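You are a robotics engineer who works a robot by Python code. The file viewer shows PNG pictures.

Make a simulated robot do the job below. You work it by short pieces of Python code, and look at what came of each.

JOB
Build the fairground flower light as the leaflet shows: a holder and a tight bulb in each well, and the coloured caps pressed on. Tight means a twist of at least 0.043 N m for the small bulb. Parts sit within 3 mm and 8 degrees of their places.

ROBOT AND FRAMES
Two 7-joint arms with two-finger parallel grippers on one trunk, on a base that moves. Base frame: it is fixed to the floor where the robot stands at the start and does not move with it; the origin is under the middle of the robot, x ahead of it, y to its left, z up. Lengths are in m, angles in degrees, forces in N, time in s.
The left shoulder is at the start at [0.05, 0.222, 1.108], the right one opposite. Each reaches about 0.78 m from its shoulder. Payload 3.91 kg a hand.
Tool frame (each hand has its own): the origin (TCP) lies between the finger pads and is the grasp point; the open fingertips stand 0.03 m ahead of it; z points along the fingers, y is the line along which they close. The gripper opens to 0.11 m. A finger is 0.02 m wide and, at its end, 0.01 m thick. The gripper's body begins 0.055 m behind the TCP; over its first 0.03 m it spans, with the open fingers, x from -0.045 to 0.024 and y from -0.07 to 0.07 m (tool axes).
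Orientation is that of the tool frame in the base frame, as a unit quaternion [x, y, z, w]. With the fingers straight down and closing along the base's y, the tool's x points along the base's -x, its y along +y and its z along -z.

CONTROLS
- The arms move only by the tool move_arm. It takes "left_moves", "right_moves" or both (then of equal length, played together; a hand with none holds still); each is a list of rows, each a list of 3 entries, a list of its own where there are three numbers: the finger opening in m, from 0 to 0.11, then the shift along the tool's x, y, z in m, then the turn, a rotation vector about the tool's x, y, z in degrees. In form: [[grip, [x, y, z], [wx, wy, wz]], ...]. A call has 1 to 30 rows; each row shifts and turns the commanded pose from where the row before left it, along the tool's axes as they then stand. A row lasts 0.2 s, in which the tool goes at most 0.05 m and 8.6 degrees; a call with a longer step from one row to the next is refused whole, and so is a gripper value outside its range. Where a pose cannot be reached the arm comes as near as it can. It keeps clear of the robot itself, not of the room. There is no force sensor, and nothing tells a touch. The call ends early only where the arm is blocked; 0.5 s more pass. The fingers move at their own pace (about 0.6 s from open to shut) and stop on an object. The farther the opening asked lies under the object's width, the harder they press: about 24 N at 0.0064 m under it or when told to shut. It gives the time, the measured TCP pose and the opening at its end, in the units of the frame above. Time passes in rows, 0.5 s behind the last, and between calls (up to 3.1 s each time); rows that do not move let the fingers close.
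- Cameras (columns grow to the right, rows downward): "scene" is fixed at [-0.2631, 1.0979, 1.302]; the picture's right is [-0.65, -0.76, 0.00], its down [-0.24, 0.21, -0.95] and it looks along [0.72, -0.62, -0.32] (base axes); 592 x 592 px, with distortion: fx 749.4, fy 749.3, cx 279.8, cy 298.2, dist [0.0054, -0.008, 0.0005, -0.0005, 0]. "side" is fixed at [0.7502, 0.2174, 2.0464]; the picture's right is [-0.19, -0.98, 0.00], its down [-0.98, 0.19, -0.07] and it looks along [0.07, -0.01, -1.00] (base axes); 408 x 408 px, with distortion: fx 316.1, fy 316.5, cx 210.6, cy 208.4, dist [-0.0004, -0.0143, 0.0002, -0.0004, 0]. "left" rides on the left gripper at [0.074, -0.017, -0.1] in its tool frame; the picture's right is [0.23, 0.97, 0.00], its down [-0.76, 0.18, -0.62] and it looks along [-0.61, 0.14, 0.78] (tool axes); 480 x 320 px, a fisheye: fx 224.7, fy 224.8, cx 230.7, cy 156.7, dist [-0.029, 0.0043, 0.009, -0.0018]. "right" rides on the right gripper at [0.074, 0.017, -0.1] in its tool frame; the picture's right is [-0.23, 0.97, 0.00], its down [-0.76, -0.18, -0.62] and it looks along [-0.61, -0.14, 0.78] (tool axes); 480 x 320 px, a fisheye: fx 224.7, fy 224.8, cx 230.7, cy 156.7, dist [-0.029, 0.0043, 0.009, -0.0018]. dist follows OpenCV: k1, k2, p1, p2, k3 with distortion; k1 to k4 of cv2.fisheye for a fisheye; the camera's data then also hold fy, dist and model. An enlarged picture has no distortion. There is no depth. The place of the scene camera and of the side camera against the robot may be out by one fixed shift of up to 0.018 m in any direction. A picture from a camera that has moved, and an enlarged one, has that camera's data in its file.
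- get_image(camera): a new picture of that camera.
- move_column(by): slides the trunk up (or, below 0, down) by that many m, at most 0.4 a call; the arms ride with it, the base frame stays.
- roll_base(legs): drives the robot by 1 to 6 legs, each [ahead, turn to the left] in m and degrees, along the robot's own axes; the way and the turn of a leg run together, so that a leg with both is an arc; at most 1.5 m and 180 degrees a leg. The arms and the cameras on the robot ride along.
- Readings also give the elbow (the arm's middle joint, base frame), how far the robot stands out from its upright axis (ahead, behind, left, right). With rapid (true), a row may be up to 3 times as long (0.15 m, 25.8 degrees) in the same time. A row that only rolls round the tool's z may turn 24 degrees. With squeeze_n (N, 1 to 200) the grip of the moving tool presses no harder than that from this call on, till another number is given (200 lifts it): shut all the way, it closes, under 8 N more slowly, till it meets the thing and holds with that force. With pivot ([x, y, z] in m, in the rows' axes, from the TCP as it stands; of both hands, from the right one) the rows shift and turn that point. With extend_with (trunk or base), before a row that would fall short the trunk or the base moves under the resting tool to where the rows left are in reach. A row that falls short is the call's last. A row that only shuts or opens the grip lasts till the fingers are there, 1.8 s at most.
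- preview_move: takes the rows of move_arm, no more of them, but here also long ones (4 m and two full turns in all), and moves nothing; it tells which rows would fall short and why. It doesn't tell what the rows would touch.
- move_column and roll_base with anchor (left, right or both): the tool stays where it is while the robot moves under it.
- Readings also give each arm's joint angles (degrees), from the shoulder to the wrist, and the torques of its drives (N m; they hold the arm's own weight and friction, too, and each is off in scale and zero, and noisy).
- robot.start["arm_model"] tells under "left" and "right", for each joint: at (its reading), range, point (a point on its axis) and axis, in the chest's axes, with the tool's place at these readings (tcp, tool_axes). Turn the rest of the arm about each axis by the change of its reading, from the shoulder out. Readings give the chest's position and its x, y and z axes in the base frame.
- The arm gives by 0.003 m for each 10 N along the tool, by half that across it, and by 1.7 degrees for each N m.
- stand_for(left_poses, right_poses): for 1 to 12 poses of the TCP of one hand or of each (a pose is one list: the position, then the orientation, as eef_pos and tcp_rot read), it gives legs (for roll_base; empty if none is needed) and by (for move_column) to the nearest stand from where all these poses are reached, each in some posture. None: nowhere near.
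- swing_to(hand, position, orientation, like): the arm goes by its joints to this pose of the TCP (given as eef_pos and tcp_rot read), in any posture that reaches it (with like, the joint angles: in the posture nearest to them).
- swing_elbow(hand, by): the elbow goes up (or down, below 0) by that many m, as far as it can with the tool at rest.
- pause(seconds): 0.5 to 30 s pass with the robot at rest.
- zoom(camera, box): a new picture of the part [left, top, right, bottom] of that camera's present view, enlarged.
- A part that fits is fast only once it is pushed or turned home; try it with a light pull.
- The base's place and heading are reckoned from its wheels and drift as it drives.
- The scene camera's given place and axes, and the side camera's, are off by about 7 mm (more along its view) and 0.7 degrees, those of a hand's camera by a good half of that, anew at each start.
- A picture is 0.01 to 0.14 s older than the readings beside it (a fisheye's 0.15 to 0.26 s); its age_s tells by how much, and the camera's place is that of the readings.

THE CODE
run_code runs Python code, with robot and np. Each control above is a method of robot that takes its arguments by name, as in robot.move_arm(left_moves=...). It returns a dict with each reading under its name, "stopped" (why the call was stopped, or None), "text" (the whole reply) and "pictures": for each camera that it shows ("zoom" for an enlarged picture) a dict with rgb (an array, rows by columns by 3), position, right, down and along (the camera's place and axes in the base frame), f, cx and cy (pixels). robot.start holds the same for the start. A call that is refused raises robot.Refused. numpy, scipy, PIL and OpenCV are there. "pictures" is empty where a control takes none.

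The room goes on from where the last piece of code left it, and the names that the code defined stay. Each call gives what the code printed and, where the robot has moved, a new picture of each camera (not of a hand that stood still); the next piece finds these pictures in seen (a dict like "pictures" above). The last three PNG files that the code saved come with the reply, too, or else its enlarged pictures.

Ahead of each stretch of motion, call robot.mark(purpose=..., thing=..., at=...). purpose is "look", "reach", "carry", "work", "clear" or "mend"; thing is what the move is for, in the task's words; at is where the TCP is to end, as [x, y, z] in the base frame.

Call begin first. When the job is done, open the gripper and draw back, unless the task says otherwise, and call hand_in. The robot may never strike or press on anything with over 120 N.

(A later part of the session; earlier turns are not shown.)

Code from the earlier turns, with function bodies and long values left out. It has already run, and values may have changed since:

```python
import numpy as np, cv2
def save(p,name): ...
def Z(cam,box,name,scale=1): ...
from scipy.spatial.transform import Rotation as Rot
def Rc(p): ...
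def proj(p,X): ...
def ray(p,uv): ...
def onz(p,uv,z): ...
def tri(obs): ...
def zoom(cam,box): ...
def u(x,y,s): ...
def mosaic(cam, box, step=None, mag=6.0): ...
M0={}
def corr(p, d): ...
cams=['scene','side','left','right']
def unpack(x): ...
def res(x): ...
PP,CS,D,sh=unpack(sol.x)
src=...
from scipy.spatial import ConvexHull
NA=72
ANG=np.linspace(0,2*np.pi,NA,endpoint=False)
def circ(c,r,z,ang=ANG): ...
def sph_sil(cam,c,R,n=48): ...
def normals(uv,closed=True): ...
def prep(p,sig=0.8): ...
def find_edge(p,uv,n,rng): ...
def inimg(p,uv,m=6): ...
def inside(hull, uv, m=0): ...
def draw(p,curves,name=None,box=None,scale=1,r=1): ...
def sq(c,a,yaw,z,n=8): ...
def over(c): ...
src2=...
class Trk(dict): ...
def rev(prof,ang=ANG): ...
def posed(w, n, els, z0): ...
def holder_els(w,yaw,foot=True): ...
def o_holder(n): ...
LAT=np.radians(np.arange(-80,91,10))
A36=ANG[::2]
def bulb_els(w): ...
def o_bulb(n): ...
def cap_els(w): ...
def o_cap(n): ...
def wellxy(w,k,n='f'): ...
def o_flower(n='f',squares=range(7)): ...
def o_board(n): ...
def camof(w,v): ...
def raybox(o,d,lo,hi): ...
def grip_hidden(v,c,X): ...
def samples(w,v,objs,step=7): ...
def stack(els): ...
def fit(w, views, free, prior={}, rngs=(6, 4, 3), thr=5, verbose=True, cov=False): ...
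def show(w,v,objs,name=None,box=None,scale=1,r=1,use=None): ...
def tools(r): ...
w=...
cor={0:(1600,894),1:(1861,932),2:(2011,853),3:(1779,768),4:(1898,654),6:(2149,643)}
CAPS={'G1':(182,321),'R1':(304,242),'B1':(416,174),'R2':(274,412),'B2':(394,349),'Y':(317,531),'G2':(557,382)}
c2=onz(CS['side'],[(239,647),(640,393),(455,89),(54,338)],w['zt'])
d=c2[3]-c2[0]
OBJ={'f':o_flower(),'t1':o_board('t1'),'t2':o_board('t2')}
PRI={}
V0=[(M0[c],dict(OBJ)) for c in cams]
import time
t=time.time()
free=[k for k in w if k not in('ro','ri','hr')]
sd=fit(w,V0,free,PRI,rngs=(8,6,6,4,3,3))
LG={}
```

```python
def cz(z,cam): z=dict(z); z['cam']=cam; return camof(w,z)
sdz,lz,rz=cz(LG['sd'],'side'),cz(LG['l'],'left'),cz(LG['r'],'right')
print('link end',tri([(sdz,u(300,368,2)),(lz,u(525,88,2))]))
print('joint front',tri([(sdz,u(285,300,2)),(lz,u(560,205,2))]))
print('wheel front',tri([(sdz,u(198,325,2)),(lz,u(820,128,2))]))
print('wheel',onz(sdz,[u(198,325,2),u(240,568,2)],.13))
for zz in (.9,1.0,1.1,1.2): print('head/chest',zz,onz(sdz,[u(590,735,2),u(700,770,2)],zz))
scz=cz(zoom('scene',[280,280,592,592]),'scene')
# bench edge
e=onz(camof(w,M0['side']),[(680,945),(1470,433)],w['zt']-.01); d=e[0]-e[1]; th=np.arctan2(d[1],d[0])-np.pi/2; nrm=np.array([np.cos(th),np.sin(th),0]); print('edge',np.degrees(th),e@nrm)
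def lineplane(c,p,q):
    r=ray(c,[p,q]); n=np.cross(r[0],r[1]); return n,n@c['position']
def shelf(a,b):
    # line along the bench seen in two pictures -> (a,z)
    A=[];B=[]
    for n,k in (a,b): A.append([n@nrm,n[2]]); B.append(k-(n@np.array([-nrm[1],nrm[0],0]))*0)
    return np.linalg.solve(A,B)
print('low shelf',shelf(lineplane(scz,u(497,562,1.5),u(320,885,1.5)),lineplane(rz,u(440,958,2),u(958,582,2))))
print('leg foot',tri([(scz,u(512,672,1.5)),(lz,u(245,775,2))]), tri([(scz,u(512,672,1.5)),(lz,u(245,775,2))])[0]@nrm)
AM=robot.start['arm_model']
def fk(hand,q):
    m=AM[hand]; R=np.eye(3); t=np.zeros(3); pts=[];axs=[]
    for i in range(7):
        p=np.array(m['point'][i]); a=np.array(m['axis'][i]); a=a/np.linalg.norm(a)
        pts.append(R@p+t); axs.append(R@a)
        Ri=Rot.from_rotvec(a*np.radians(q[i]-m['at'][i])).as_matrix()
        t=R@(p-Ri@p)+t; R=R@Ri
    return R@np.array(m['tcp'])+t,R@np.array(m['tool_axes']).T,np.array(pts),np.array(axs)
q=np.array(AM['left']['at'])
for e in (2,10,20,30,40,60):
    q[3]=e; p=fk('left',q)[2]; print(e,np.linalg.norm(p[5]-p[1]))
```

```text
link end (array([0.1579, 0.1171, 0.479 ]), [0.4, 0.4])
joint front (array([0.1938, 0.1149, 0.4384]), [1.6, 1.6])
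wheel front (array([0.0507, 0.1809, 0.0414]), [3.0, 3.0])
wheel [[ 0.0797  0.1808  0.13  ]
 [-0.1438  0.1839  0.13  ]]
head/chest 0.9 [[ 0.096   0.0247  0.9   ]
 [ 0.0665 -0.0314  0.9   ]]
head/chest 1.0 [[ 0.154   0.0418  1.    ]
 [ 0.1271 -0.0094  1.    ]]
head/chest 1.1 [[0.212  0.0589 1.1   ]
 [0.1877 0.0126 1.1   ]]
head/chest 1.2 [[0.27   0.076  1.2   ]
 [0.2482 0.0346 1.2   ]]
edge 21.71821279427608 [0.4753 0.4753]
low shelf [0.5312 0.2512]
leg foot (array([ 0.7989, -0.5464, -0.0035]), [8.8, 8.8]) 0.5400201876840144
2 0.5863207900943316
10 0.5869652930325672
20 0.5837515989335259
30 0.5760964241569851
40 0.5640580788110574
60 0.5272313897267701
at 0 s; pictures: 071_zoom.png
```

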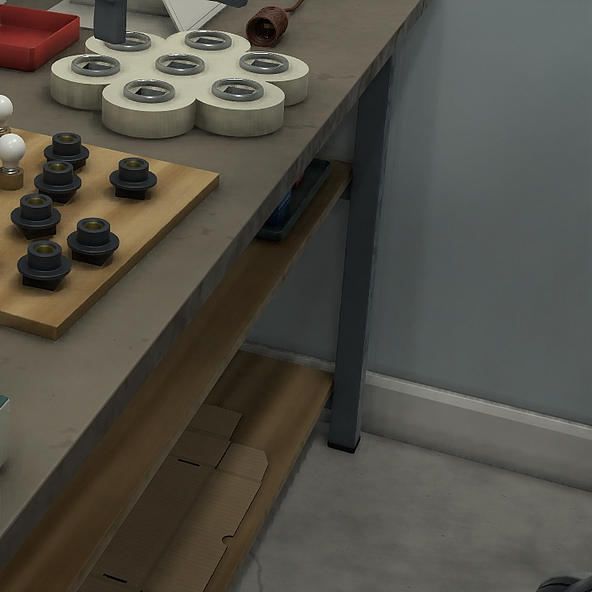

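```python
src3=r'''
def Rtool(yaw,tilt=0.):
    # fingers down; yaw 0: closing along base y; tilt>0 points the fingers away (along the yaw direction)
    return (Rot.from_euler('z',yaw,degrees=True)*Rot.from_euler('y',180-tilt,degrees=True)).as_matrix()
def rows_from(p,R,poses):
    out=[]
    for (g,p2,R2) in poses:
        out.append([round(float(g),5),[round(float(x),6) for x in R.T@(np.array(p2)-p)],[round(float(x),4) for x in Rot.from_matrix(R.T@R2).as_rotvec(degrees=True)]]); p,R=np.array(p2),R2
    return out
'''
exec(src3)
p0=np.array(robot.start['left_eef_pos']); R0=Rot.from_quat(robot.start['left_tcp_rot']).as_matrix()
print(R0.round(3),Rtool(0).round(3))
B=np.array([.206,.041,0])
poses=[]
for k,wk in zip([2,1,6,0,3,4,5],[5,4,3,2,1,0,6]):
    poses.append((.05,np.array([w['H%dx'%k],w['H%dy'%k],.825])-B,Rtool(-20)))
    poses.append((.05,np.r_[wellxy(w,wk),.83]-B,Rtool(-20)))
r=robot.preview_move(left_moves=rows_from(p0,R0,poses[:8])); print(r.keys()); print(r['text'])
r=robot.stand_for(left_poses=[list(map(float,np.r_[p+B,Rot.from_matrix(R).as_quat()])) for g,p,R in poses[:12]]); print(r['text'])
```

```text
[[-1.    -0.002 -0.   ]
 [-0.002  1.     0.002]
 [-0.     0.002 -1.   ]] [[-1.  0.  0.]
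 [ 0.  1.  0.]
 [-0.  0. -1.]]
dict_keys(['stopped', 'text', 'left hand would fall short', 'pictures'])
left hand would fall short: row 2, 3, 4, 5, 6, 7, 8 (row 2: the arm would meet the other arm; short by 0.211 m and 0.0 degrees; the last pose is in reach with the trunk moved by 0.1 m; with extend_with the robot looks for a place from which the rows are in reach)
legs: [[0.0, -18.4], [0.2372, 0.0], [0.0, 3.4]]
by: 0.0
at 0 s; pictures: scene, side
```

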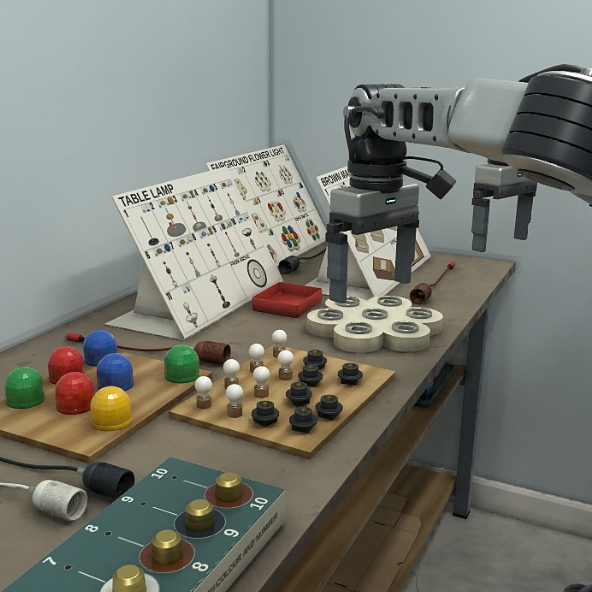

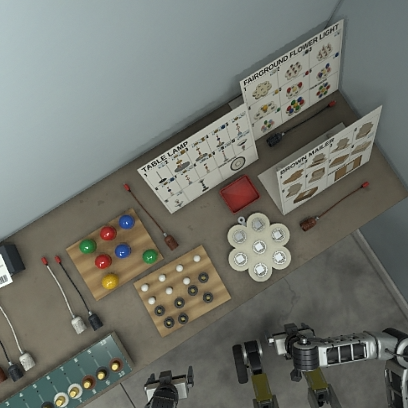

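```python
def ik(hand,p,R,q0,chest=(0,0,1.1077),heading=0,wm=0.3):
    Rb=Rot.from_euler('z',heading,degrees=True).as_matrix(); p=Rb.T@(np.array(p)-chest); R=Rb.T@R
    rg=np.array(AM[hand]['range']); q=np.array(q0,float)
    for it in range(150):
        t,Rt,pts,axs=fk(hand,q)
        e=np.r_[p-t,.2*Rot.from_matrix(R@Rt.T).as_rotvec()]
        J=np.vstack([np.cross(axs,t-pts).T,.2*axs.T]); Jp=J.T@np.linalg.inv(J@J.T+1e-5*np.eye(6))
        lo=q-rg[:,0]; hi=rg[:,1]-q; g=np.exp(-lo/15)-np.exp(-hi/15); g[3]=0
        dq=Jp@e+(np.eye(7)-Jp@J)@g*wm; m=np.abs(dq).max(); dq*=min(1,.15/m)
        q=np.clip(q+np.degrees(dq),rg[:,0],rg[:,1])
        if m<2e-3: break
    return q,np.linalg.norm(e),np.minimum(q-rg[:,0],rg[:,1]-q),Rb@pts[3]+chest
def evalstand(B,h,caps=False):
    ch=np.array([B[0],B[1],1.1077]); q=np.array(AM['left']['at'])
    T=[('H%d'%k,(w['H%dx'%k],w['H%dy'%k],.825),0,0) for k in(1,2,6)]+[('H2up',(w['H2x'],w['H2y'],.88),0,0)]+[('B0',(w['B0x'],w['B0y'],.835),0,0)]+[('W%d'%k,np.r_[wellxy(w,k),.83],-30,0) for k in(1,2,3,4,5)]
    if caps: T=[(k,(w['C'+k+'x'],w['C'+k+'y'],.812),30,caps) for k in('Y','R2','G1','R1','B1')]+[('W%d'%k,np.r_[wellxy(w,k),.83],-30,caps) for k in(0,2,3,4,5)]
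    for n,p,y,t in T:
        q,e,m,el=ik('left',p,Rtool(y,t),q,ch,h); print(n,q.round(0),'err %.4f'%e,'margin',m.min().round(0),el.round(2))
for B,h in (((.206,.041),0),((.20,.03),-5)):
    print(B,h); evalstand(B,h)
print('caps'); evalstand((.266,.041),0,24)
```

```text
(0.206, 0.041) 0
H1 [ 21. 108. -54. 133.  80. -55.  34.] err 0.0000 margin 11.0 [0.24 0.55 1.18]
H2 [ 20.  99. -49. 139.  73. -66.  48.] err 0.0000 margin 5.0 [0.26 0.56 1.14]
H6 [ 71.  66. -91. 133.  71. -82.  68.] err 0.0000 margin 11.0 [0.39 0.53 1.06]
H2up [ 47. 101. -61. 142.  84. -76.  44.] err 0.0000 margin 2.0 [0.23 0.56 1.14]
B0 [ 52.  80. -62.  96.  83. -81.  15.] err 0.0000 margin 34.0 [0.31 0.55 1.07]
W1 [ 84.  27. -99.  99.  83. -79.  42.] err 0.0000 margin 36.0 [0.53 0.38 1.08]
W2 [  85.   17. -101.  103.   82.  -79.   57.] err 0.0000 margin 36.0 [0.54 0.33 1.08]
W3 [ 84.   1. -99.  82.  85. -80.  52.] err 0.0004 margin 24.0 [0.55 0.25 1.07]
W4 [ 82.  -9. -97.  52.  88. -81.  31.] err 0.0000 margin 14.0 [0.54 0.2  1.07]
W5 [ 82.  -4. -96.  45.  89. -81.  19.] err 0.0000 margin 19.0 [0.55 0.22 1.07]
(0.2, 0.03) -5
H1 [ 30. 115. -69. 132.  82. -49.  30.] err 0.0000 margin 12.0 [0.25 0.53 1.2 ]
H2 [ 30. 108. -64. 139.  74. -57.  46.] err 0.0000 margin 5.0 [0.27 0.54 1.18]
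H6 [ 59.  76. -80. 136.  70. -82.  66.] err 0.0000 margin 8.0 [0.38 0.52 1.06]
H2up [ 52. 112. -70. 143.  85. -70.  39.] err 0.0000 margin 1.0 [0.22 0.54 1.17]
B0 [ 52.  89. -67.  96.  88. -75.  12.] err 0.0004 margin 40.0 [0.32 0.54 1.1 ]
W1 [ 84.  36. -99. 103.  82. -79.  43.] err 0.0000 margin 36.0 [0.53 0.38 1.08]
W2 [  85.   25. -101.  108.   81.  -79.   59.] err 0.0000 margin 36.0 [0.55 0.33 1.08]
W3 [ 84.   9. -99.  88.  84. -80.  55.] err 0.0002 margin 32.0 [0.57 0.25 1.07]
W4 [ 83.   1. -98.  61.  88. -80.  36.] err 0.0000 margin 24.0 [0.56 0.21 1.07]
W5 [ 83.   7. -97.  55.  89. -80.  23.] err 0.0000 margin 30.0 [0.57 0.24 1.07]
caps
Y [ 15.  96. -46.  92.  79. -39.  38.] err 0.0006 margin 51.0 [0.32 0.56 1.13]
R2 [ 29.  74. -35.  71.  68. -59.  24.] err 0.0000 margin 56.0 [0.38 0.55 1.03]
G1 [ 60.  51. -37.  25.  59. -61.  -4.] err 0.0000 margin 23.0 [0.49 0.49 1.02]
R1 [ 54.  51. -41.  47.  54. -65.  18.] err 0.0001 margin 45.0 [0.48 0.49 1.  ]
B1 [ 58.  48. -51.  54.  52. -67.  32.] err 0.0000 margin 48.0 [0.5  0.47 1.  ]
W0 [ 69.  35. -86. 109.  54. -72.  47.] err 0.0000 margin 35.0 [0.56 0.42 1.02]
W2 [  75.   24. -102.  131.   44.  -82.   82.] err 0.0000 margin 13.0 [0.59 0.37 1.03]
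W3 [ 76.   8. -99. 113.  49. -80.  79.] err 0.0000 margin 31.0 [0.6  0.29 1.03]
W4 [ 78.   7. -96.  95.  55. -72.  64.] err 0.0000 margin 30.0 [0.61 0.28 1.04]
W5 [ 79.  18. -95.  93.  60. -66.  52.] err 0.0000 margin 41.0 [0.6  0.34 1.05]
at 0 s; pictures: none, as the robot has not moved
```

```python
OB1=Z('side',[130,90,390,230],'a.png',2.5); OB2=Z('scene',[100,130,450,350],'b.png',1.7)
print(OB1['rgb'].shape,OB2['rgb'].shape)
def holder_els(w,yaw,foot=True):
    b=.0005
    els=[('hull',rev([(w['rh'],w['hf2']),(w['rh'],w['hh']-b),(w['rh']-b,w['hh'])])),
         ('hull',rev([(w['rf']-b,w['hf1']),(w['rf'],w['hf1']+b),(w['rf'],w['hf2']-b),(w['rf']-b,w['hf2'])])),
         ('bore',rev([(w['rbo'],w['hh']-w['dbo'])]))]
    if foot:
        a=yaw+np.pi/4+np.arange(4)*np.pi/2; r=w['af']/np.sqrt(2)
        els.append(('hull',np.vstack([circ((0,0),r,w['hf0'],a),circ((0,0),r,w['hf1'],a)])))
    return els
w['hf0']=.0008; w['af']=.0243
for k in CAPS: w['C'+k+'z']=0.0005
free0=[k for k in w if k not in('ro','ri','hr')]
sd=fit(w,V0,free0,PRI,rngs=(4,3,3,2.5))
def pw(keys,sd=None): print(', '.join('%s %.2f'%(k,w[k]*1000)+('(%.2f)'%(sd[k]*1000) if sd and k in sd else '') for k in keys))
pw(['zt','zf','zb','aw','af','hf0','hf1','hf2','hh','rc','hc','rcb']+['C'+k+'z' for k in CAPS],sd)
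print([round(float(np.degrees(w['H%da'%k])),1) for k in range(7)],np.degrees(w['fa']))
show(w,M0['scene'],OBJ,'c.png',[1700,500,2240,960],2.4,1.2)
```

```text
(408, 408, 3) (592, 592, 3)
[('scene_0', 1461, 0.17), ('side_0', 1507, 0.18), ('left_0', 591, 0.19), ('right_0', 202, 0.13)]
zt 775.08(3.01), zf 793.28(2.96), zb 810.41(2.92), aw 27.05(0.15), af 24.79(0.16), hf0 1.18(0.10), hf1 12.11(0.15), hf2 15.63(0.13), hh 28.61(0.16), rc 28.36(0.14), hc 54.27(0.28), rcb 28.92(0.16), CG1z -0.22(0.20), CR1z -0.34(0.22), CB1z -0.18(0.23), CR2z -0.14(0.19), CB2z -0.25(0.23), CYz -0.12(0.16), CG2z -0.11(0.20)
[92.2, 115.6, 111.9, 71.9, 113.9, -167.8, 120.2] 21.72782086438675
at 0 s; pictures: a.png, b.png, c.png
```

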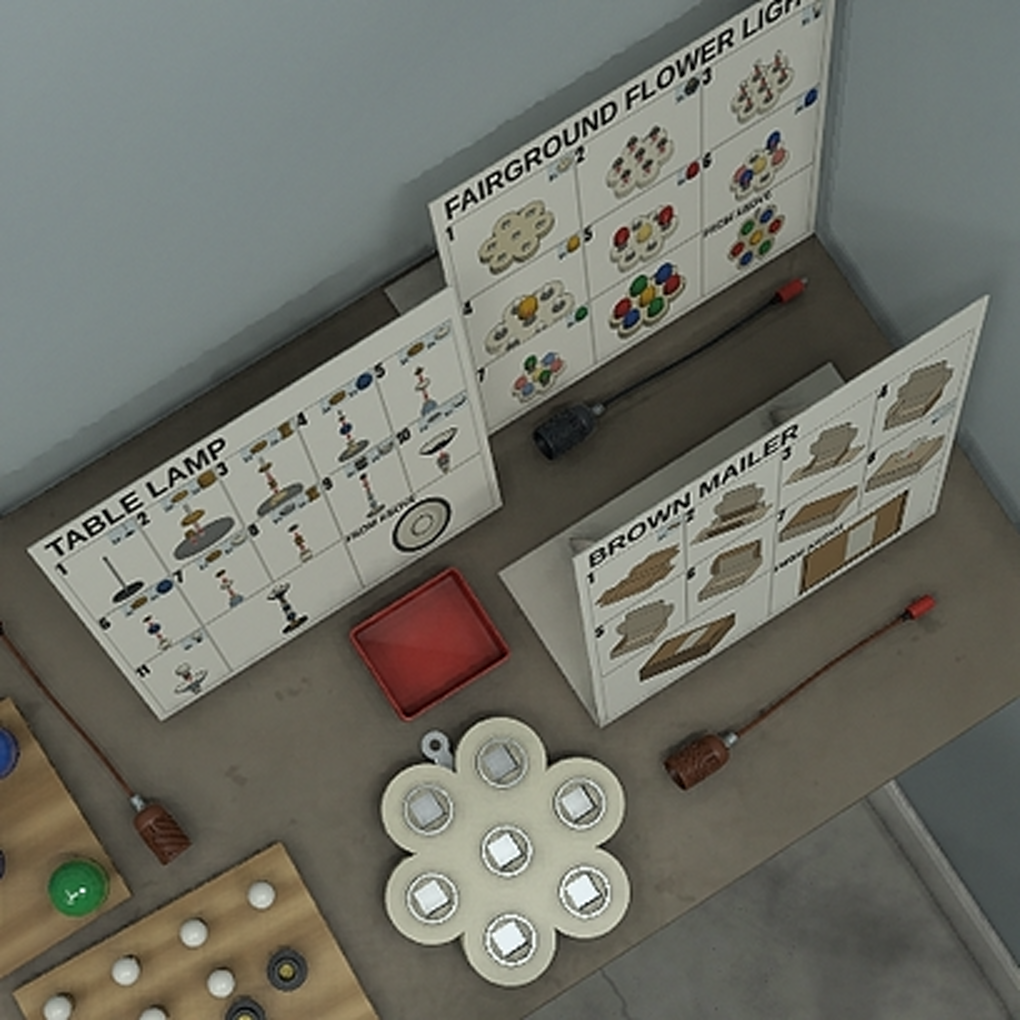

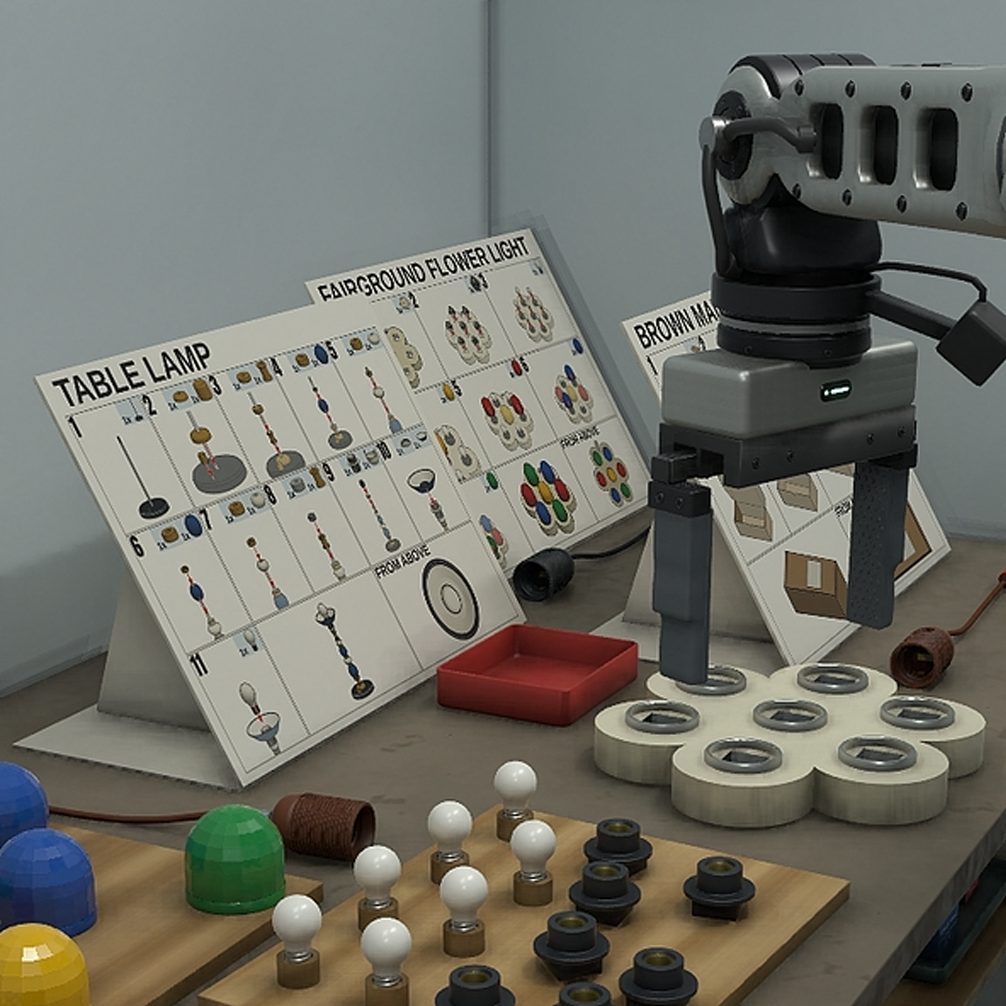

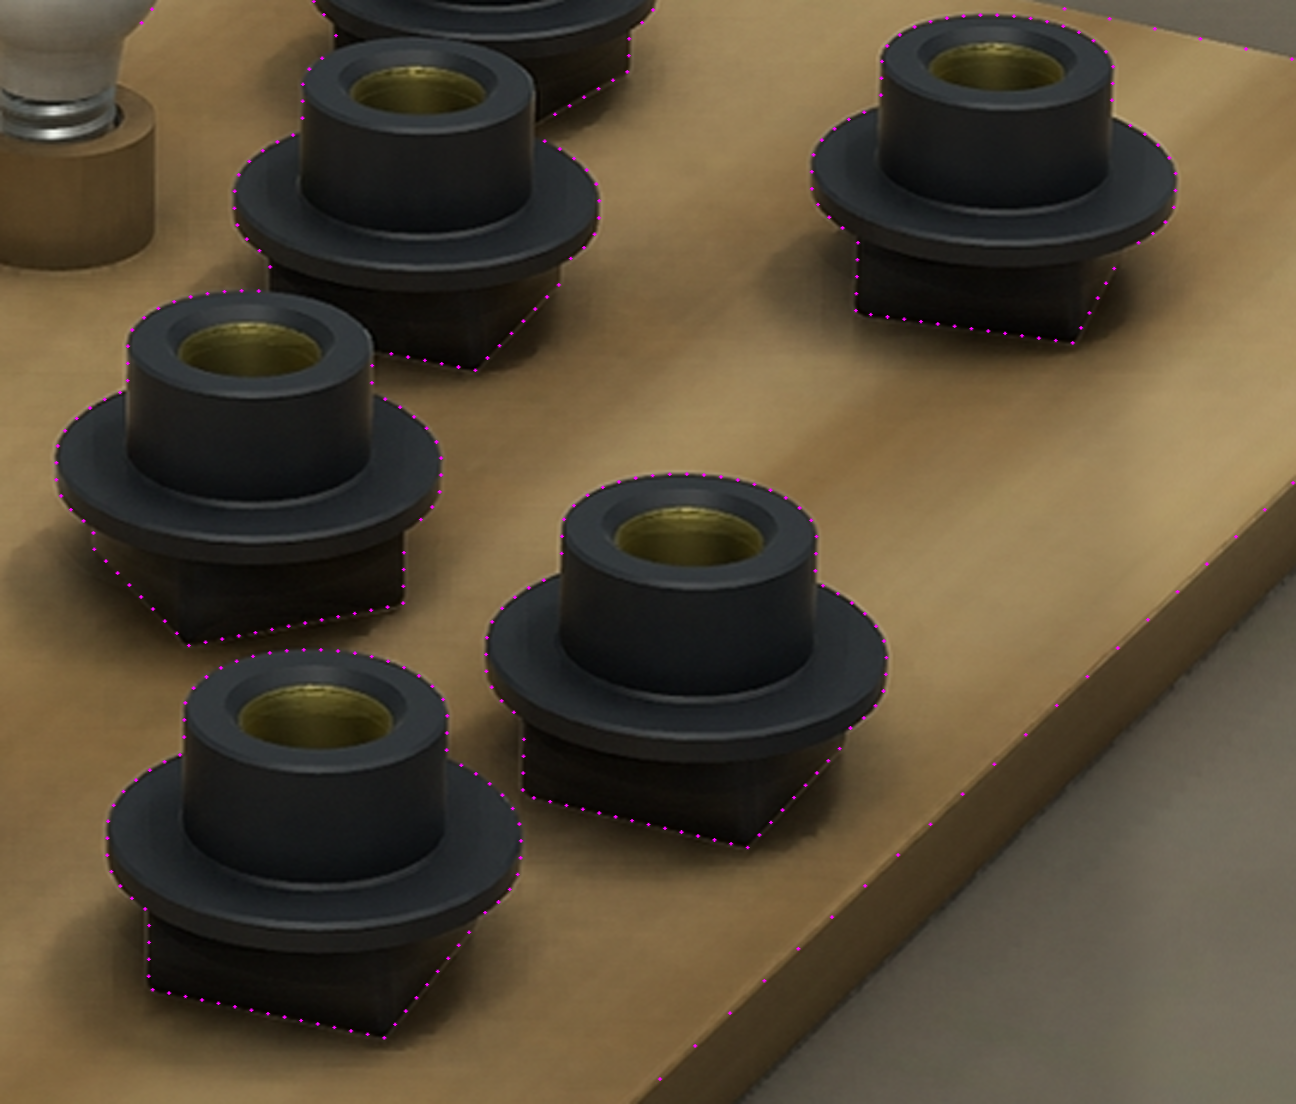

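```python
a,b=cz(OB1,'side'),cz(OB2,'scene')
for n,p,q in (('mailer top-left',(573,556),(622,322)),('lamp top-left',(27,549),(34,376)),('lamp foot-left',(162,720),(243,786)),('lamp foot-right',(502,505),(525,618)),('lamp top-right',(448,288),(365,293))):
    print(n,tri([(a,u(*p,2.5)),(b,u(*q,1.7))]))
print('mailer foot-left',onz(a,[u(602,727,2.5),u(937,513,2.5)],.765),'socket',onz(a,[u(670,775,2.5),u(730,740,2.5)],.785))
# keep sharp pictures of both hands at the start for calibration
G0=dict(l=mosaic('scene',[320,210,425,310]),r=mosaic('scene',[465,180,545,260]),ls=mosaic('side',[140,355,205,408]),rs=mosaic('side',[255,315,330,370]),st=robot.start)
robot.mark(purpose='reach',thing='holders on their board',at=[0.527,0.415,1.029])
r=robot.roll_base(legs=[[0.185,0]]); print(r['text']); LAST=r
```

```text
mailer top-left (array([ 0.9085, -0.0316,  1.0277]), [1.5, 1.5])
lamp top-left (array([0.9972, 0.4123, 1.0287]), [0.3, 0.3])
lamp foot-left (array([0.8578, 0.3554, 0.769 ]), [0.1, 0.1])
lamp foot-right (array([ 1.014 , -0.0316,  0.7709]), [0.4, 0.4])
lamp top-right (array([1.1509, 0.0261, 1.0275]), [2.3, 2.3])
mailer foot-left [[ 0.7678 -0.0897  0.765 ]
 [ 0.9235 -0.4802  0.765 ]] socket [[ 0.7072 -0.1431  0.785 ]
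 [ 0.7308 -0.2104  0.785 ]]
time_s: 1.8
left_eef_pos: [0.5291, 0.4171, 1.0292]
left_tcp_rot: [-0.001, 1.0, 0.001, 0.0]
left_width: 0.11
left_joint angles: [2.3, 112.3, 3.5, 110.3, 112.9, -87.6, 20.2]
left_joint torques: [5.81, 9.54, 5.56, -1.49, 0.01, 0.02, -0.01]
left_elbow: [0.2499, 0.4969, 1.2248]
right_eef_pos: [0.5886, 0.0374, 1.0138]
right_tcp_rot: [0.0, 1.0, 0.0, 0.0]
right_width: 0.1099
right_joint angles: [94.7, 7.2, -77.6, 88.8, 94.6, -103.1, 82.6]
right_joint torques: [14.96, 0.24, 6.4, -0.3, 0.1, 0.06, 0.01]
right_elbow: [0.532, -0.2426, 1.1372]
trunk travel left (down, up): [-0.35, 0.132]
robot x, y, heading: [0.1821, 0.0011, 0.0]
stands out: [0.447, 0.293, 0.566, 0.298]
chest position: [0.1869, 0.0014, 1.107]
chest axes: [[1.0, -0.0003, -0.0003], [0.0003, 1.0, 0.0], [0.0003, 0.0, 1.0]]
at 2 s; pictures: scene, right, left, side, 083_zoom.png, 084_zoom.png, 085_zoom.png
```

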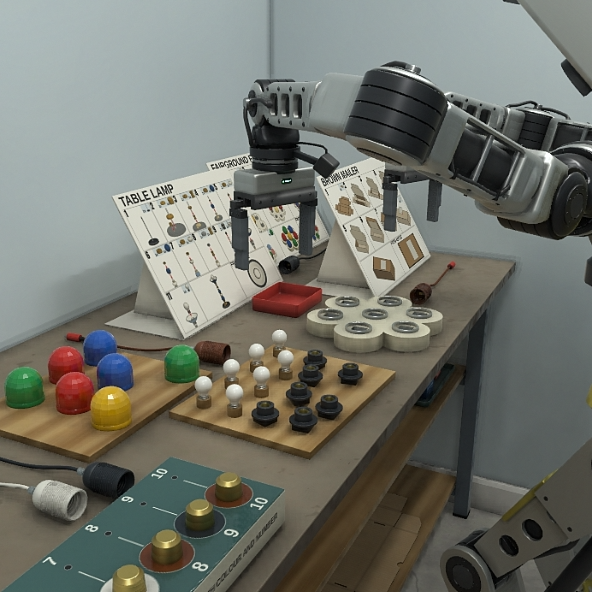

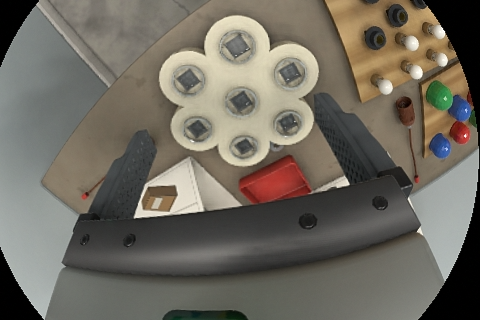

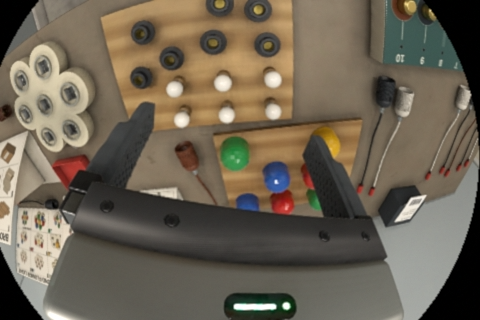

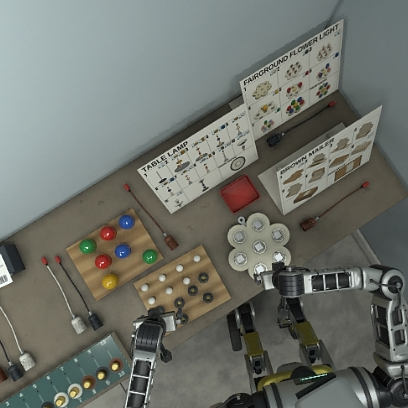

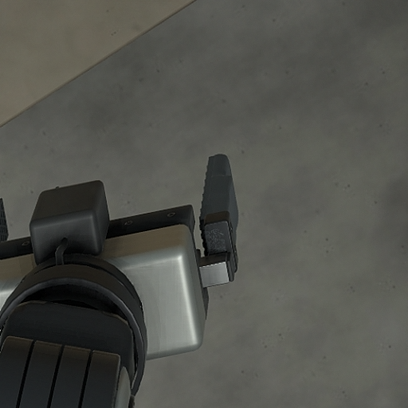

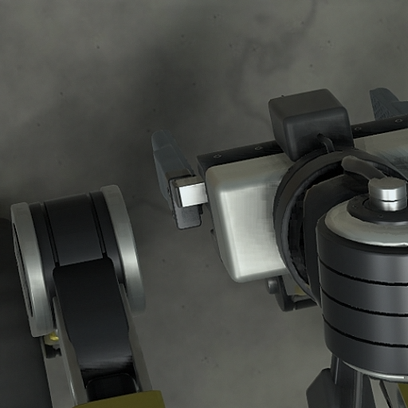

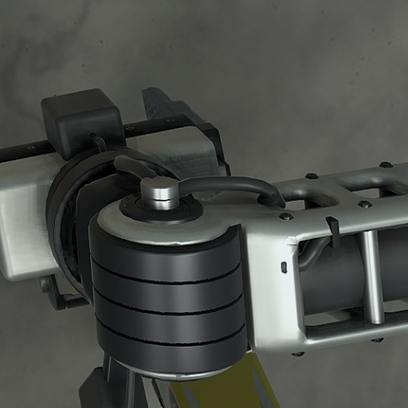

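```python
src4=r'''
def camnow(cam,r=None):
    return robot.get_image(camera=cam)['pictures'][cam]
NV=[0]
def grab(cam,X,r,pad=6,name=None,own=True):
    p=camnow(cam); p['cam']=cam; c=camof(w,p); uv=proj(c,X); h,wd=p['rgb'].shape[:2]
    box=[max(0,uv[:,0].min()-pad),max(0,uv[:,1].min()-pad),min(wd,uv[:,0].max()+pad),min(h,uv[:,1].max()+pad)]
    v=mosaic(cam,box); v['tools']=tools(r); NV[0]+=1; v['name']=name or '%s%d'%(cam,NV[0]); v['read']={k:r[k] for k in r if k not in('pictures','text')}
    if cam in('left','right'):
        v['tcp']=np.array(r[cam+'_eef_pos'])
        if own:
            v['own']='o%d_'%NV[0]
            for i in range(6): w[v['own']+str(i)]=0.; PRI[v['own']+str(i)]=(0,.0003 if i<3 else .0008)
    return v
def around(c,r,z0,z1): return np.vstack([circ(c,r,z0,ANG[::6]),circ(c,r,z1,ANG[::6])])
def xy(n): return np.array([w[n+'x'],w[n+'y']])
def blank(): save(np.zeros((8,8,3),np.uint8),'n.png')
def brief(r,h='left'):
    print('t',r['time_s'],'stopped',r['stopped'],h,r[h+'_eef_pos'],r[h+'_tcp_rot'],'w',r[h+'_width'],'q',r[h+'_joint angles'],'tq',r[h+'_joint torques'])
'''
exec(src4)
r=LAST
vl=mosaic('left',[100,0,345,200]); vr=mosaic('right',[155,10,325,170]); vr2=mosaic('right',[335,15,440,110])
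for v,nm in ((vl,'left_1'),(vr,'right_1'),(vr2,'right_1b')):
    v['tools']=tools(r); v['name']=nm; v['tcp']=np.array(r[v['cam']+'_eef_pos']); v['own']='o'+v['cam']+'1_'
    for i in range(6): w[v['own']+str(i)]=0.; PRI[v['own']+str(i)]=(0,.0003 if i<3 else .0008)
    print(nm,v['rgb'].shape,v['f'],v['position'])
for c in('left','right'):
    M0[c]['stand']='s0_'; M0[c]['tcp']=np.array(robot.start[c+'_eef_pos']); M0[c]['own']='o'+c+'0_'
    for i in range(6): w['o'+c+'0_'+str(i)]=0.; PRI['o'+c+'0_'+str(i)]=(0,.0003 if i<3 else .0008)
for i,s in enumerate([.004,.004,.0005,.0005,.0005,.005]): w['s0_%d'%i]=0.; PRI['s0_%d'%i]=(0,s)
show(w,vl,OBJ,'a.png',scale=.7); show(w,vr,OBJ,'b.png',scale=.8)
```

```text
left_1 (1408, 1856, 3) 1072.0 [0.454  0.3993 1.1289]
right_1 (1254, 1407, 3) 1170.6 [0.5143 0.0539 1.1141]
right_1b (1137, 907, 3) 533.25 [0.5143 0.0539 1.1141]
at 2 s; pictures: a.png, b.png
```

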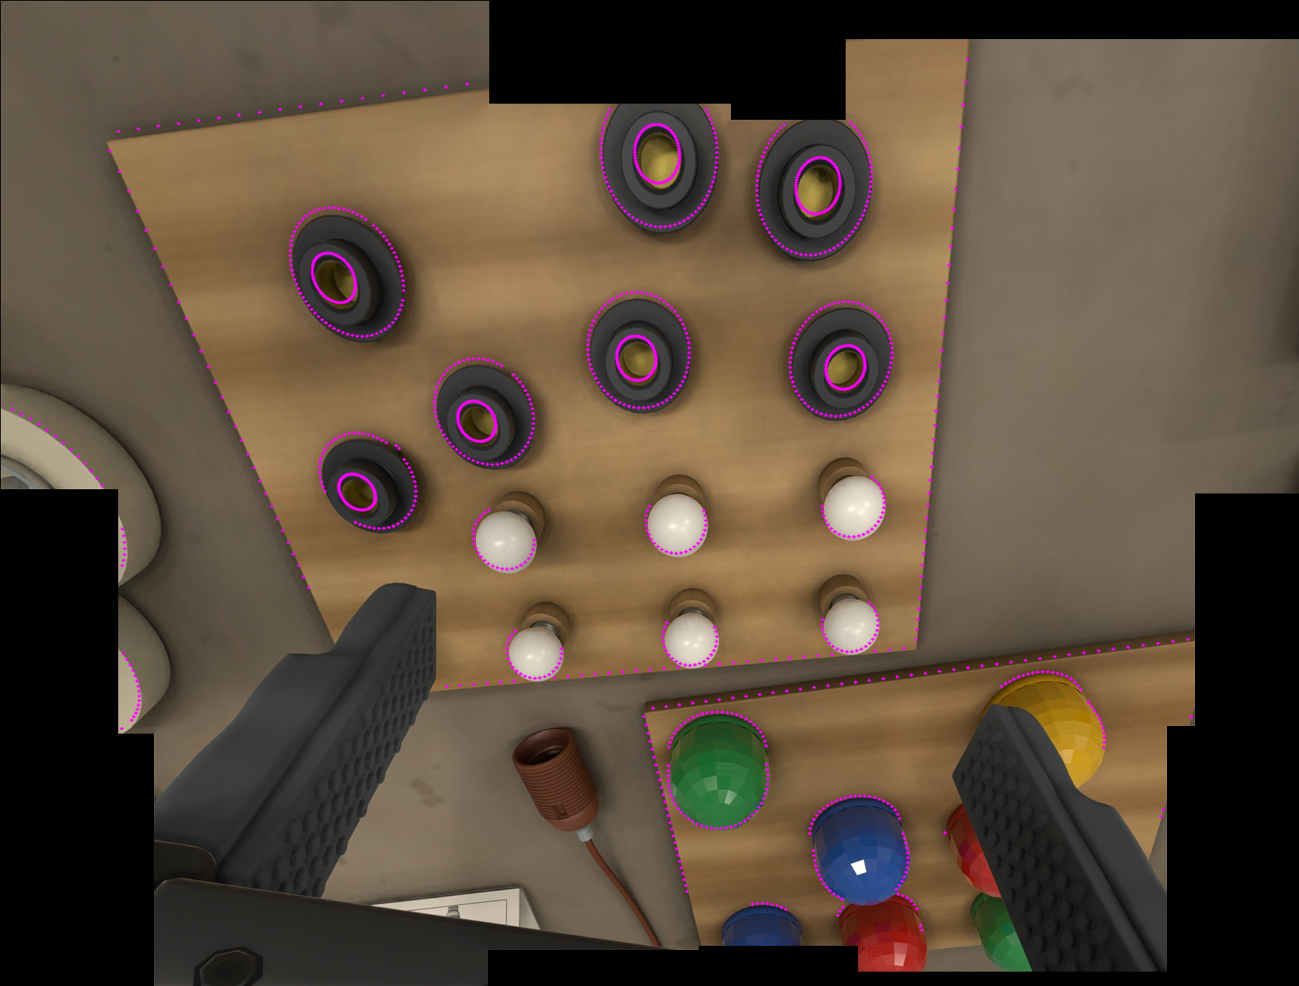

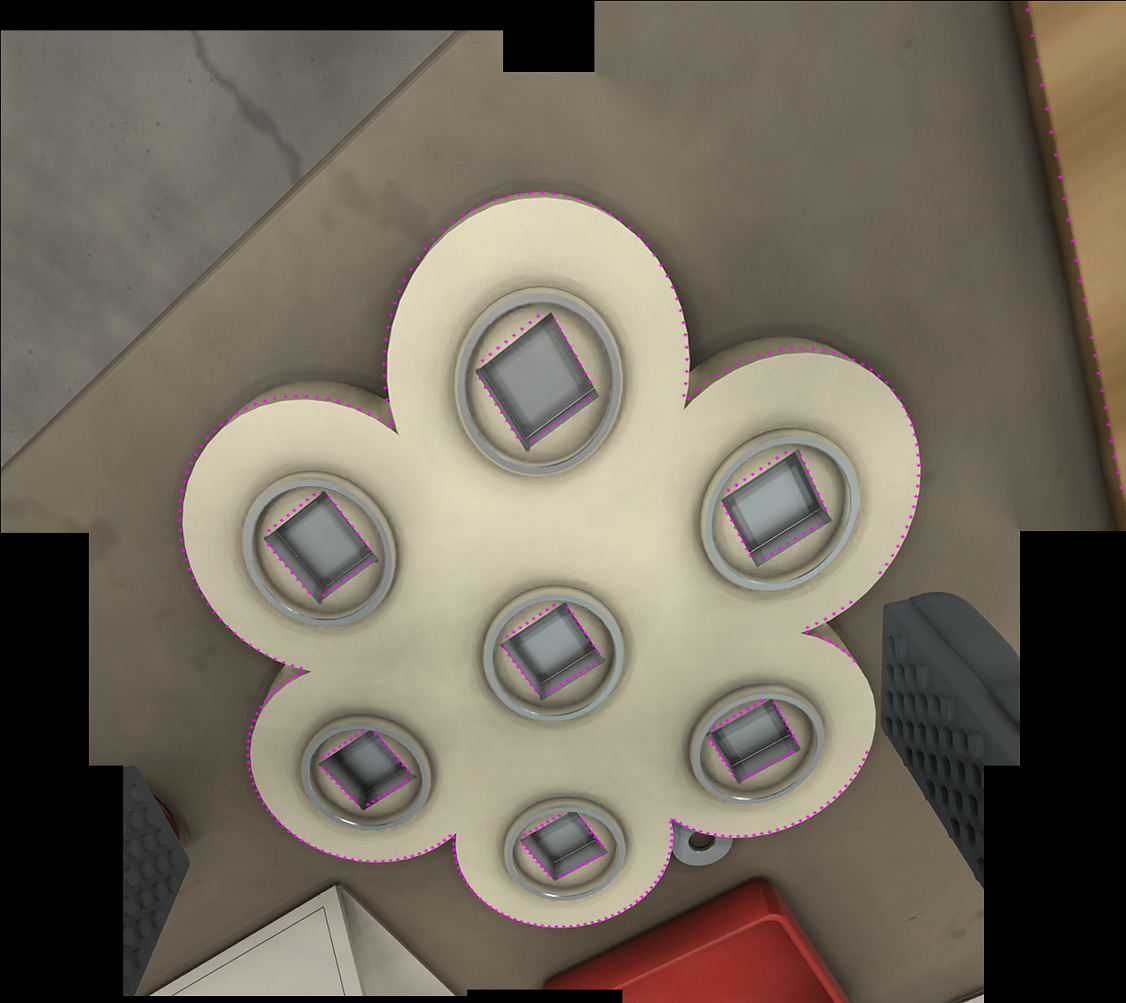

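```python
V1=[(vl,dict(OBJ)),(vr,dict(OBJ)),(vr2,dict(OBJ))]
def freeall(): return [k for k in w if k not in('ro','ri','hr')]
loc=[k for k in w if k.startswith(('oleft1','oright1'))]
PR2=dict(PRI); 
for k in loc: PR2[k]=(0,.003)
fit(w,V1,loc,PR2,rngs=(12,8,5,3))
t=time.time(); sd=fit(w,V0+V1,freeall(),PRI,rngs=(4,3,3,2.5)); print(time.time()-t)
pw(['zt','zf','zb','s','t1d','t1w','fx','fy']+['s0_%d'%i for i in range(6)],sd)
pw([c+str(i) for c in('left','right') for i in range(6)],sd); pw(loc)
G1=mosaic('scene',[225,190,325,285]); G1['tools']=[]
def fingerpts(T,R,wd):
    P=[]
    for s in(-1,1):
        for x in(-.01,.01):
            for y in(wd/2,wd/2+.01):
                for z in np.arange(.03,-.03,-.005): P.append([x,s*y,z])
    return T+np.array(P)@R.T
T,R,wd=tools(r)[0]
draw(G1,[(proj(camof(w,G1),fingerpts(T,R,wd)),(255,0,255))],'a.png',scale=1.6,r=1.5)
draw(vl,[(proj(camof(w,vl),fingerpts(T,R,wd)),(255,0,255))],'b.png',box=[200,750,1700,1400],scale=.9,r=2)
```

```text
[('left_1', 1130, 0.53), ('right_1', 479, 0.21), ('right_1b', 856, 0.38)]
[('scene_0', 1436, 0.18), ('side_0', 1540, 0.18), ('left_0', 625, 0.14), ('right_0', 207, 0.12), ('left_1', 1217, 0.19), ('right_1', 483, 0.16), ('right_1b', 868, 0.17)]
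9.434356451034546
zt 774.20(3.00), zf 792.57(2.95), zb 809.68(2.91), s 88.12(0.39), t1d 240.07(1.05), t1w 310.14(1.36), fx 665.84(2.35), fy 37.83(1.81), s0_0 0.97(0.87), s0_1 0.80(0.51), s0_2 -0.16(0.30), s0_3 -0.02(0.44), s0_4 -0.10(0.47), s0_5 0.51(0.82)
left0 0.03(1.71), left1 -0.90(1.56), left2 -6.79(2.82), left3 -2.44(0.88), left4 -2.54(1.45), left5 2.74(1.67), right0 0.48(1.73), right1 0.73(1.58), right2 3.81(2.86), right3 -8.18(0.82), right4 4.46(1.43), right5 1.21(1.66)
oleft1_0 -0.08, oleft1_1 -0.14, oleft1_2 -0.08, oleft1_3 0.46, oleft1_4 0.34, oleft1_5 -0.74, oright1_0 0.06, oright1_1 0.13, oright1_2 0.15, oright1_3 0.03, oright1_4 -0.61, oright1_5 0.46
at 2 s; pictures: a.png, b.png
```

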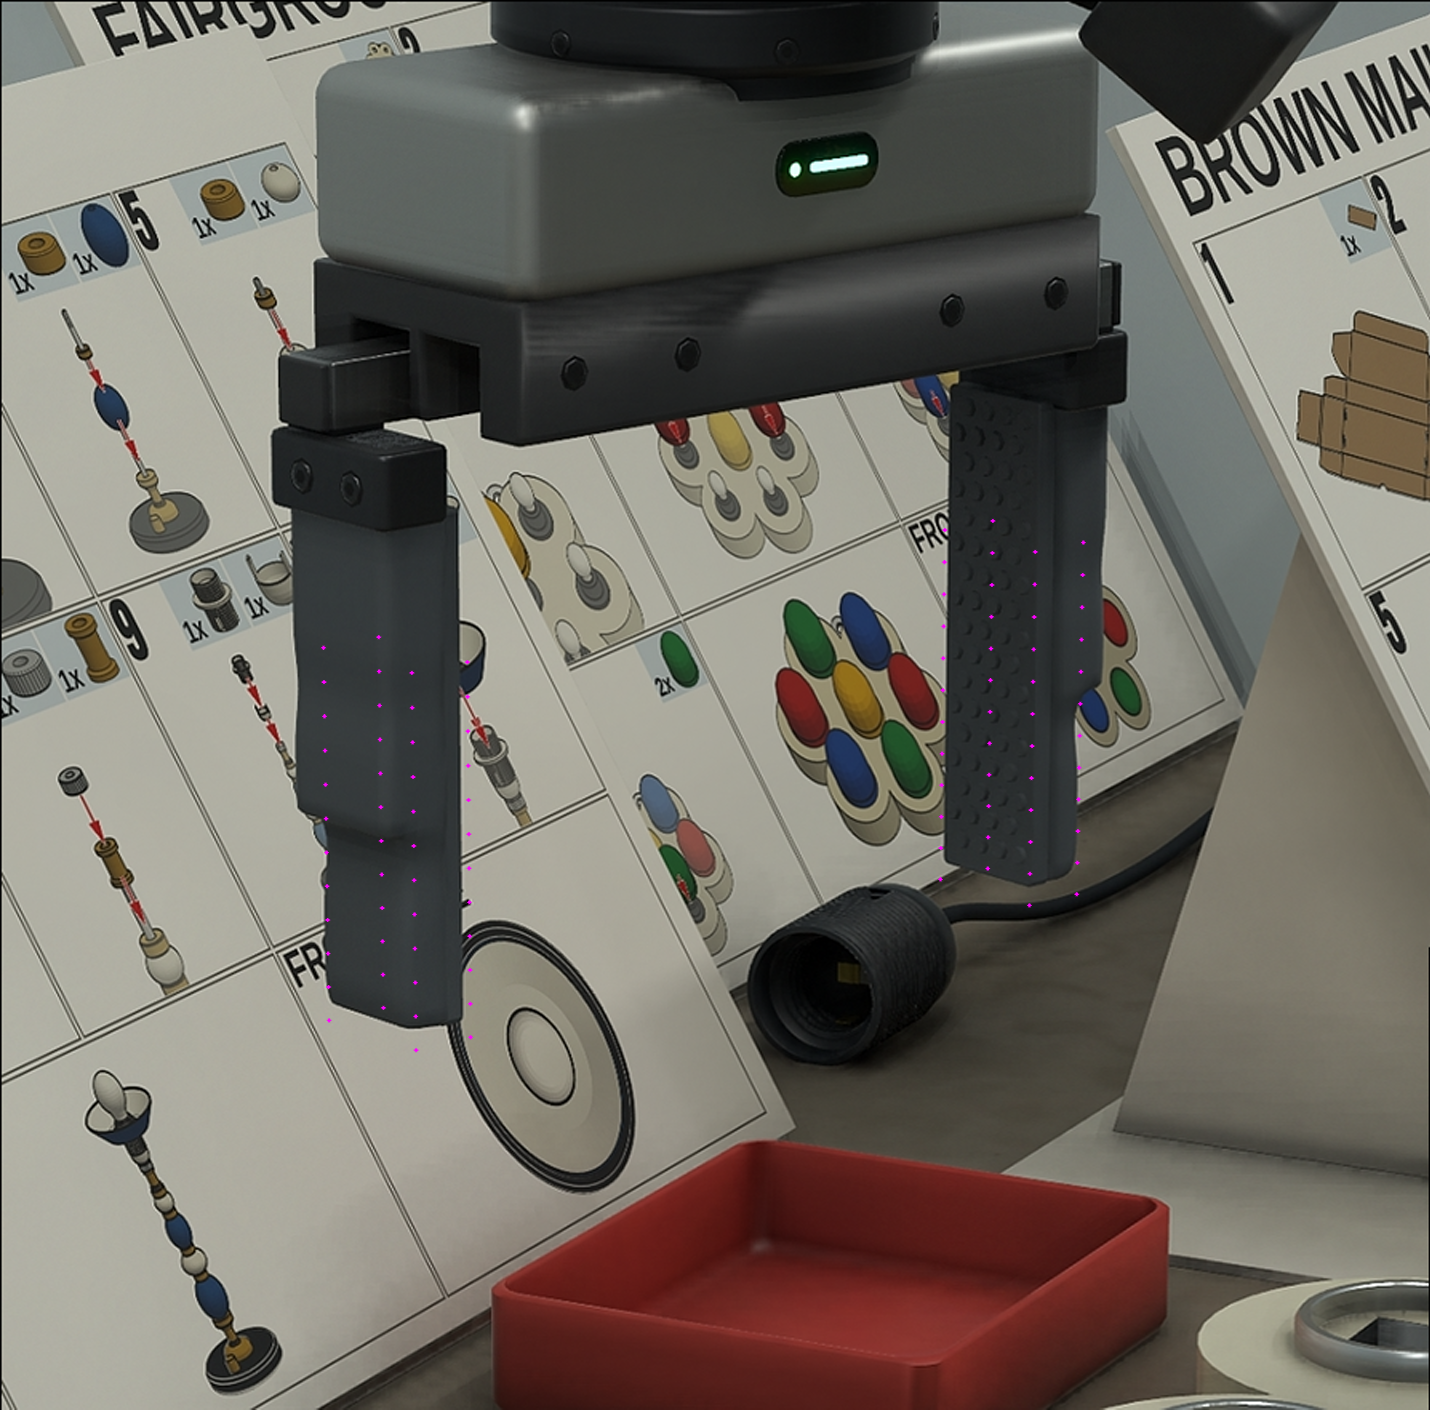

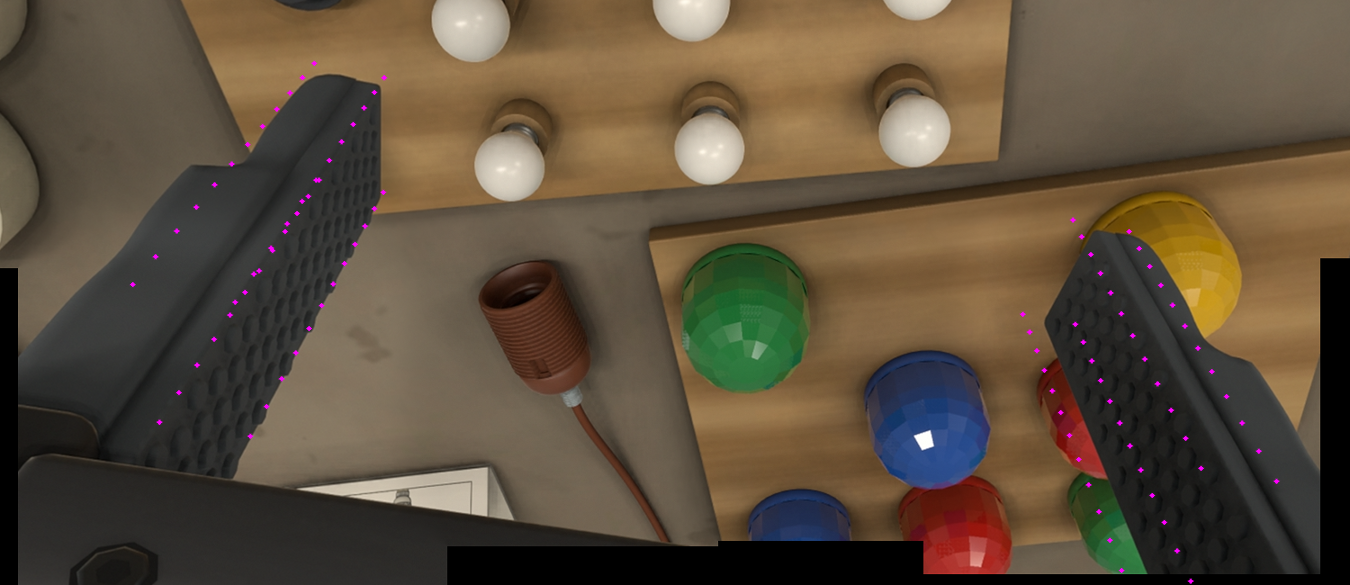

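```python
src2=src2.replace("ok=inimg(v,q)&~grip_hidden(v,c,X)","ok=inimg(v,q)&(~grip_hidden(v,c,X) if n[0]!='g' else True)")
exec(src2)
def holder_els(w,yaw,foot=True):
    b=.0005
    els=[('hull',rev([(w['rh'],w['hf2']),(w['rh'],w['hh']-b),(w['rh']-b,w['hh'])])),
         ('hull',rev([(w['rf']-b,w['hf1']),(w['rf'],w['hf1']+b),(w['rf'],w['hf2']-b),(w['rf']-b,w['hf2'])])),
         ('bore',rev([(w['rbo'],w['hh']-w['dbo'])]))]
    if foot:
        a=yaw+np.pi/4+np.arange(4)*np.pi/2; r=w['af']/np.sqrt(2)
        els.append(('hull',np.vstack([circ((0,0),r,w['hf0'],a),circ((0,0),r,w['hf1'],a)])))
    return els
w.update(ghx=.0098,gin=.0008,gth=.0095,gc=.002,gbv=.0015)
def o_finger(tool,s,own=None,stand=None):
    T,R,wd=tool
    def f(w):
        yi=wd/2+w['gin']; hx=w['ghx']; t=w['gth']; c=w['gc']; P=[]
        for z,sh in((.03,w['gbv']),(.027,0),(.004,0)):
            for x,y in((hx,yi),(-hx,yi),(hx,yi+t-c-sh),(-hx,yi+t-c-sh),(hx-c,yi+t-sh),(-hx+c,yi+t-sh)): P.append([x,s*y,z])
        O=[[x,s*y,z] for x in(-.012,.012) for y in(yi-.001,yi+.018) for z in(.008,-.05)]
        out=[]
        for k,Q in(('hull',P),('occ',O)):
            X=T+np.array(Q)@R.T
            for key in(stand,own):
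                if key:
                    d=[w[key+str(i)] for i in range(6)]; o=np.array([.6,.25,.8]) if key==stand else T
                    X=o+(X-o)@Rot.from_rotvec(d[3:]).as_matrix().T+d[:3]
            out.append((k,X))
        return out
    return f
def fingers(tool,own=None,stand=None): return {'gp':o_finger(tool,1,own,stand),'gm':o_finger(tool,-1,own,stand)}
G1['name']='sc_fing1'; G0['l']['name']='sc_fing0'; G0['l']['tools']=[];G0['r']['name']='sc_fing0r'; G0['r']['tools']=[]
vl2=dict(vl); vl2['name']='left_f1'; vl2['rs']=2; vl2['sd']=4
vr3=dict(vr); vr3['name']='right_f1'; vr3['rs']=2; vr3['sd']=4
VF=[(G1,fingers(tools(r)[0],'oleft1_')),(G0['l'],fingers(tools(robot.start)[0],'oleft0_','s0_')),(G0['r'],fingers(tools(robot.start)[1],'oright0_','s0_')),(vl2,fingers(tools(r)[0],'oleft1_'))]
# shift the whole model by the seen offset first
dz=-.003
for k in('zt','zf','zb','shz'): w[k]+=dz
for c in('left','right'):
    d=Rc(M0[c])@np.array([0,0,dz])
    for i in range(3): w[c+str(i)]+=d[i]
for k,m,s in(('ghx',.0098,.001),('gin',.0008,.001),('gth',.0095,.001),('gc',.002,.001),('gbv',.0015,.001)): PRI[k]=(m,s)
t=time.time(); sd=fit(w,V0+V1+VF,freeall(),PRI,rngs=(6,5,4,3,3,2.5)); print(time.time()-t)
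pw(['zt','zf','zb','s','t1d','t1w','fx','fy','ghx','gin','gth','gc','gbv']+['s0_%d'%i for i in range(6)],sd)
pw([c+str(i) for c in('left','right') for i in range(6)],sd); pw(loc)
a=show(w,G1,VF[0][1],None,[150,400,750,700],2,1.3); b=show(w,G0['l'],VF[1][1],None,None,1,1)
save(a,'a.png'); show(w,vl2,VF[3][1],'b.png',box=[200,750,1700,1400],scale=.9,r=1.5)
```

```text
[('scene_0', 1452, 0.19), ('side_0', 1537, 0.19), ('left_0', 666, 0.15), ('right_0', 240, 0.14), ('left_1', 1261, 0.19), ('right_1', 493, 0.15), ('right_1b', 853, 0.16), ('sc_fing1', 58, 0.41), ('sc_fing0', 68, 0.29), ('sc_fing0r', 56, 0.11), ('left_f1', 69, 0.42)]
13.302616357803345
zt 771.02(0.62), zf 789.41(0.59), zb 806.50(0.55), s 88.14(0.20), t1d 240.08(0.53), t1w 310.12(0.67), fx 665.67(0.64), fy 36.12(0.78), ghx 9.78(0.10), gin 0.87(0.14), gth 10.20(0.31), gc 0.88(0.36), gbv 1.57(0.29), s0_0 1.18(0.52), s0_1 1.31(0.39), s0_2 -0.13(0.28), s0_3 -0.12(0.42), s0_4 0.19(0.44), s0_5 0.08(0.78)
left0 -1.25(0.18), left1 -2.63(0.19), left2 -4.13(0.36), left3 -2.27(0.74), left4 -4.11(0.95), left5 4.55(0.89), right0 -0.95(0.73), right1 -1.15(0.53), right2 6.30(0.37), right3 -8.19(0.78), right4 2.94(0.90), right5 2.80(0.91)
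oleft1_0 -0.14, oleft1_1 -0.20, oleft1_2 -0.09, oleft1_3 0.90, oleft1_4 -0.24, oleft1_5 -0.66, oright1_0 0.13, oright1_1 0.19, oright1_2 0.15, oright1_3 0.18, oright1_4 -0.78, oright1_5 0.35
at 2 s; pictures: a.png, b.png
```

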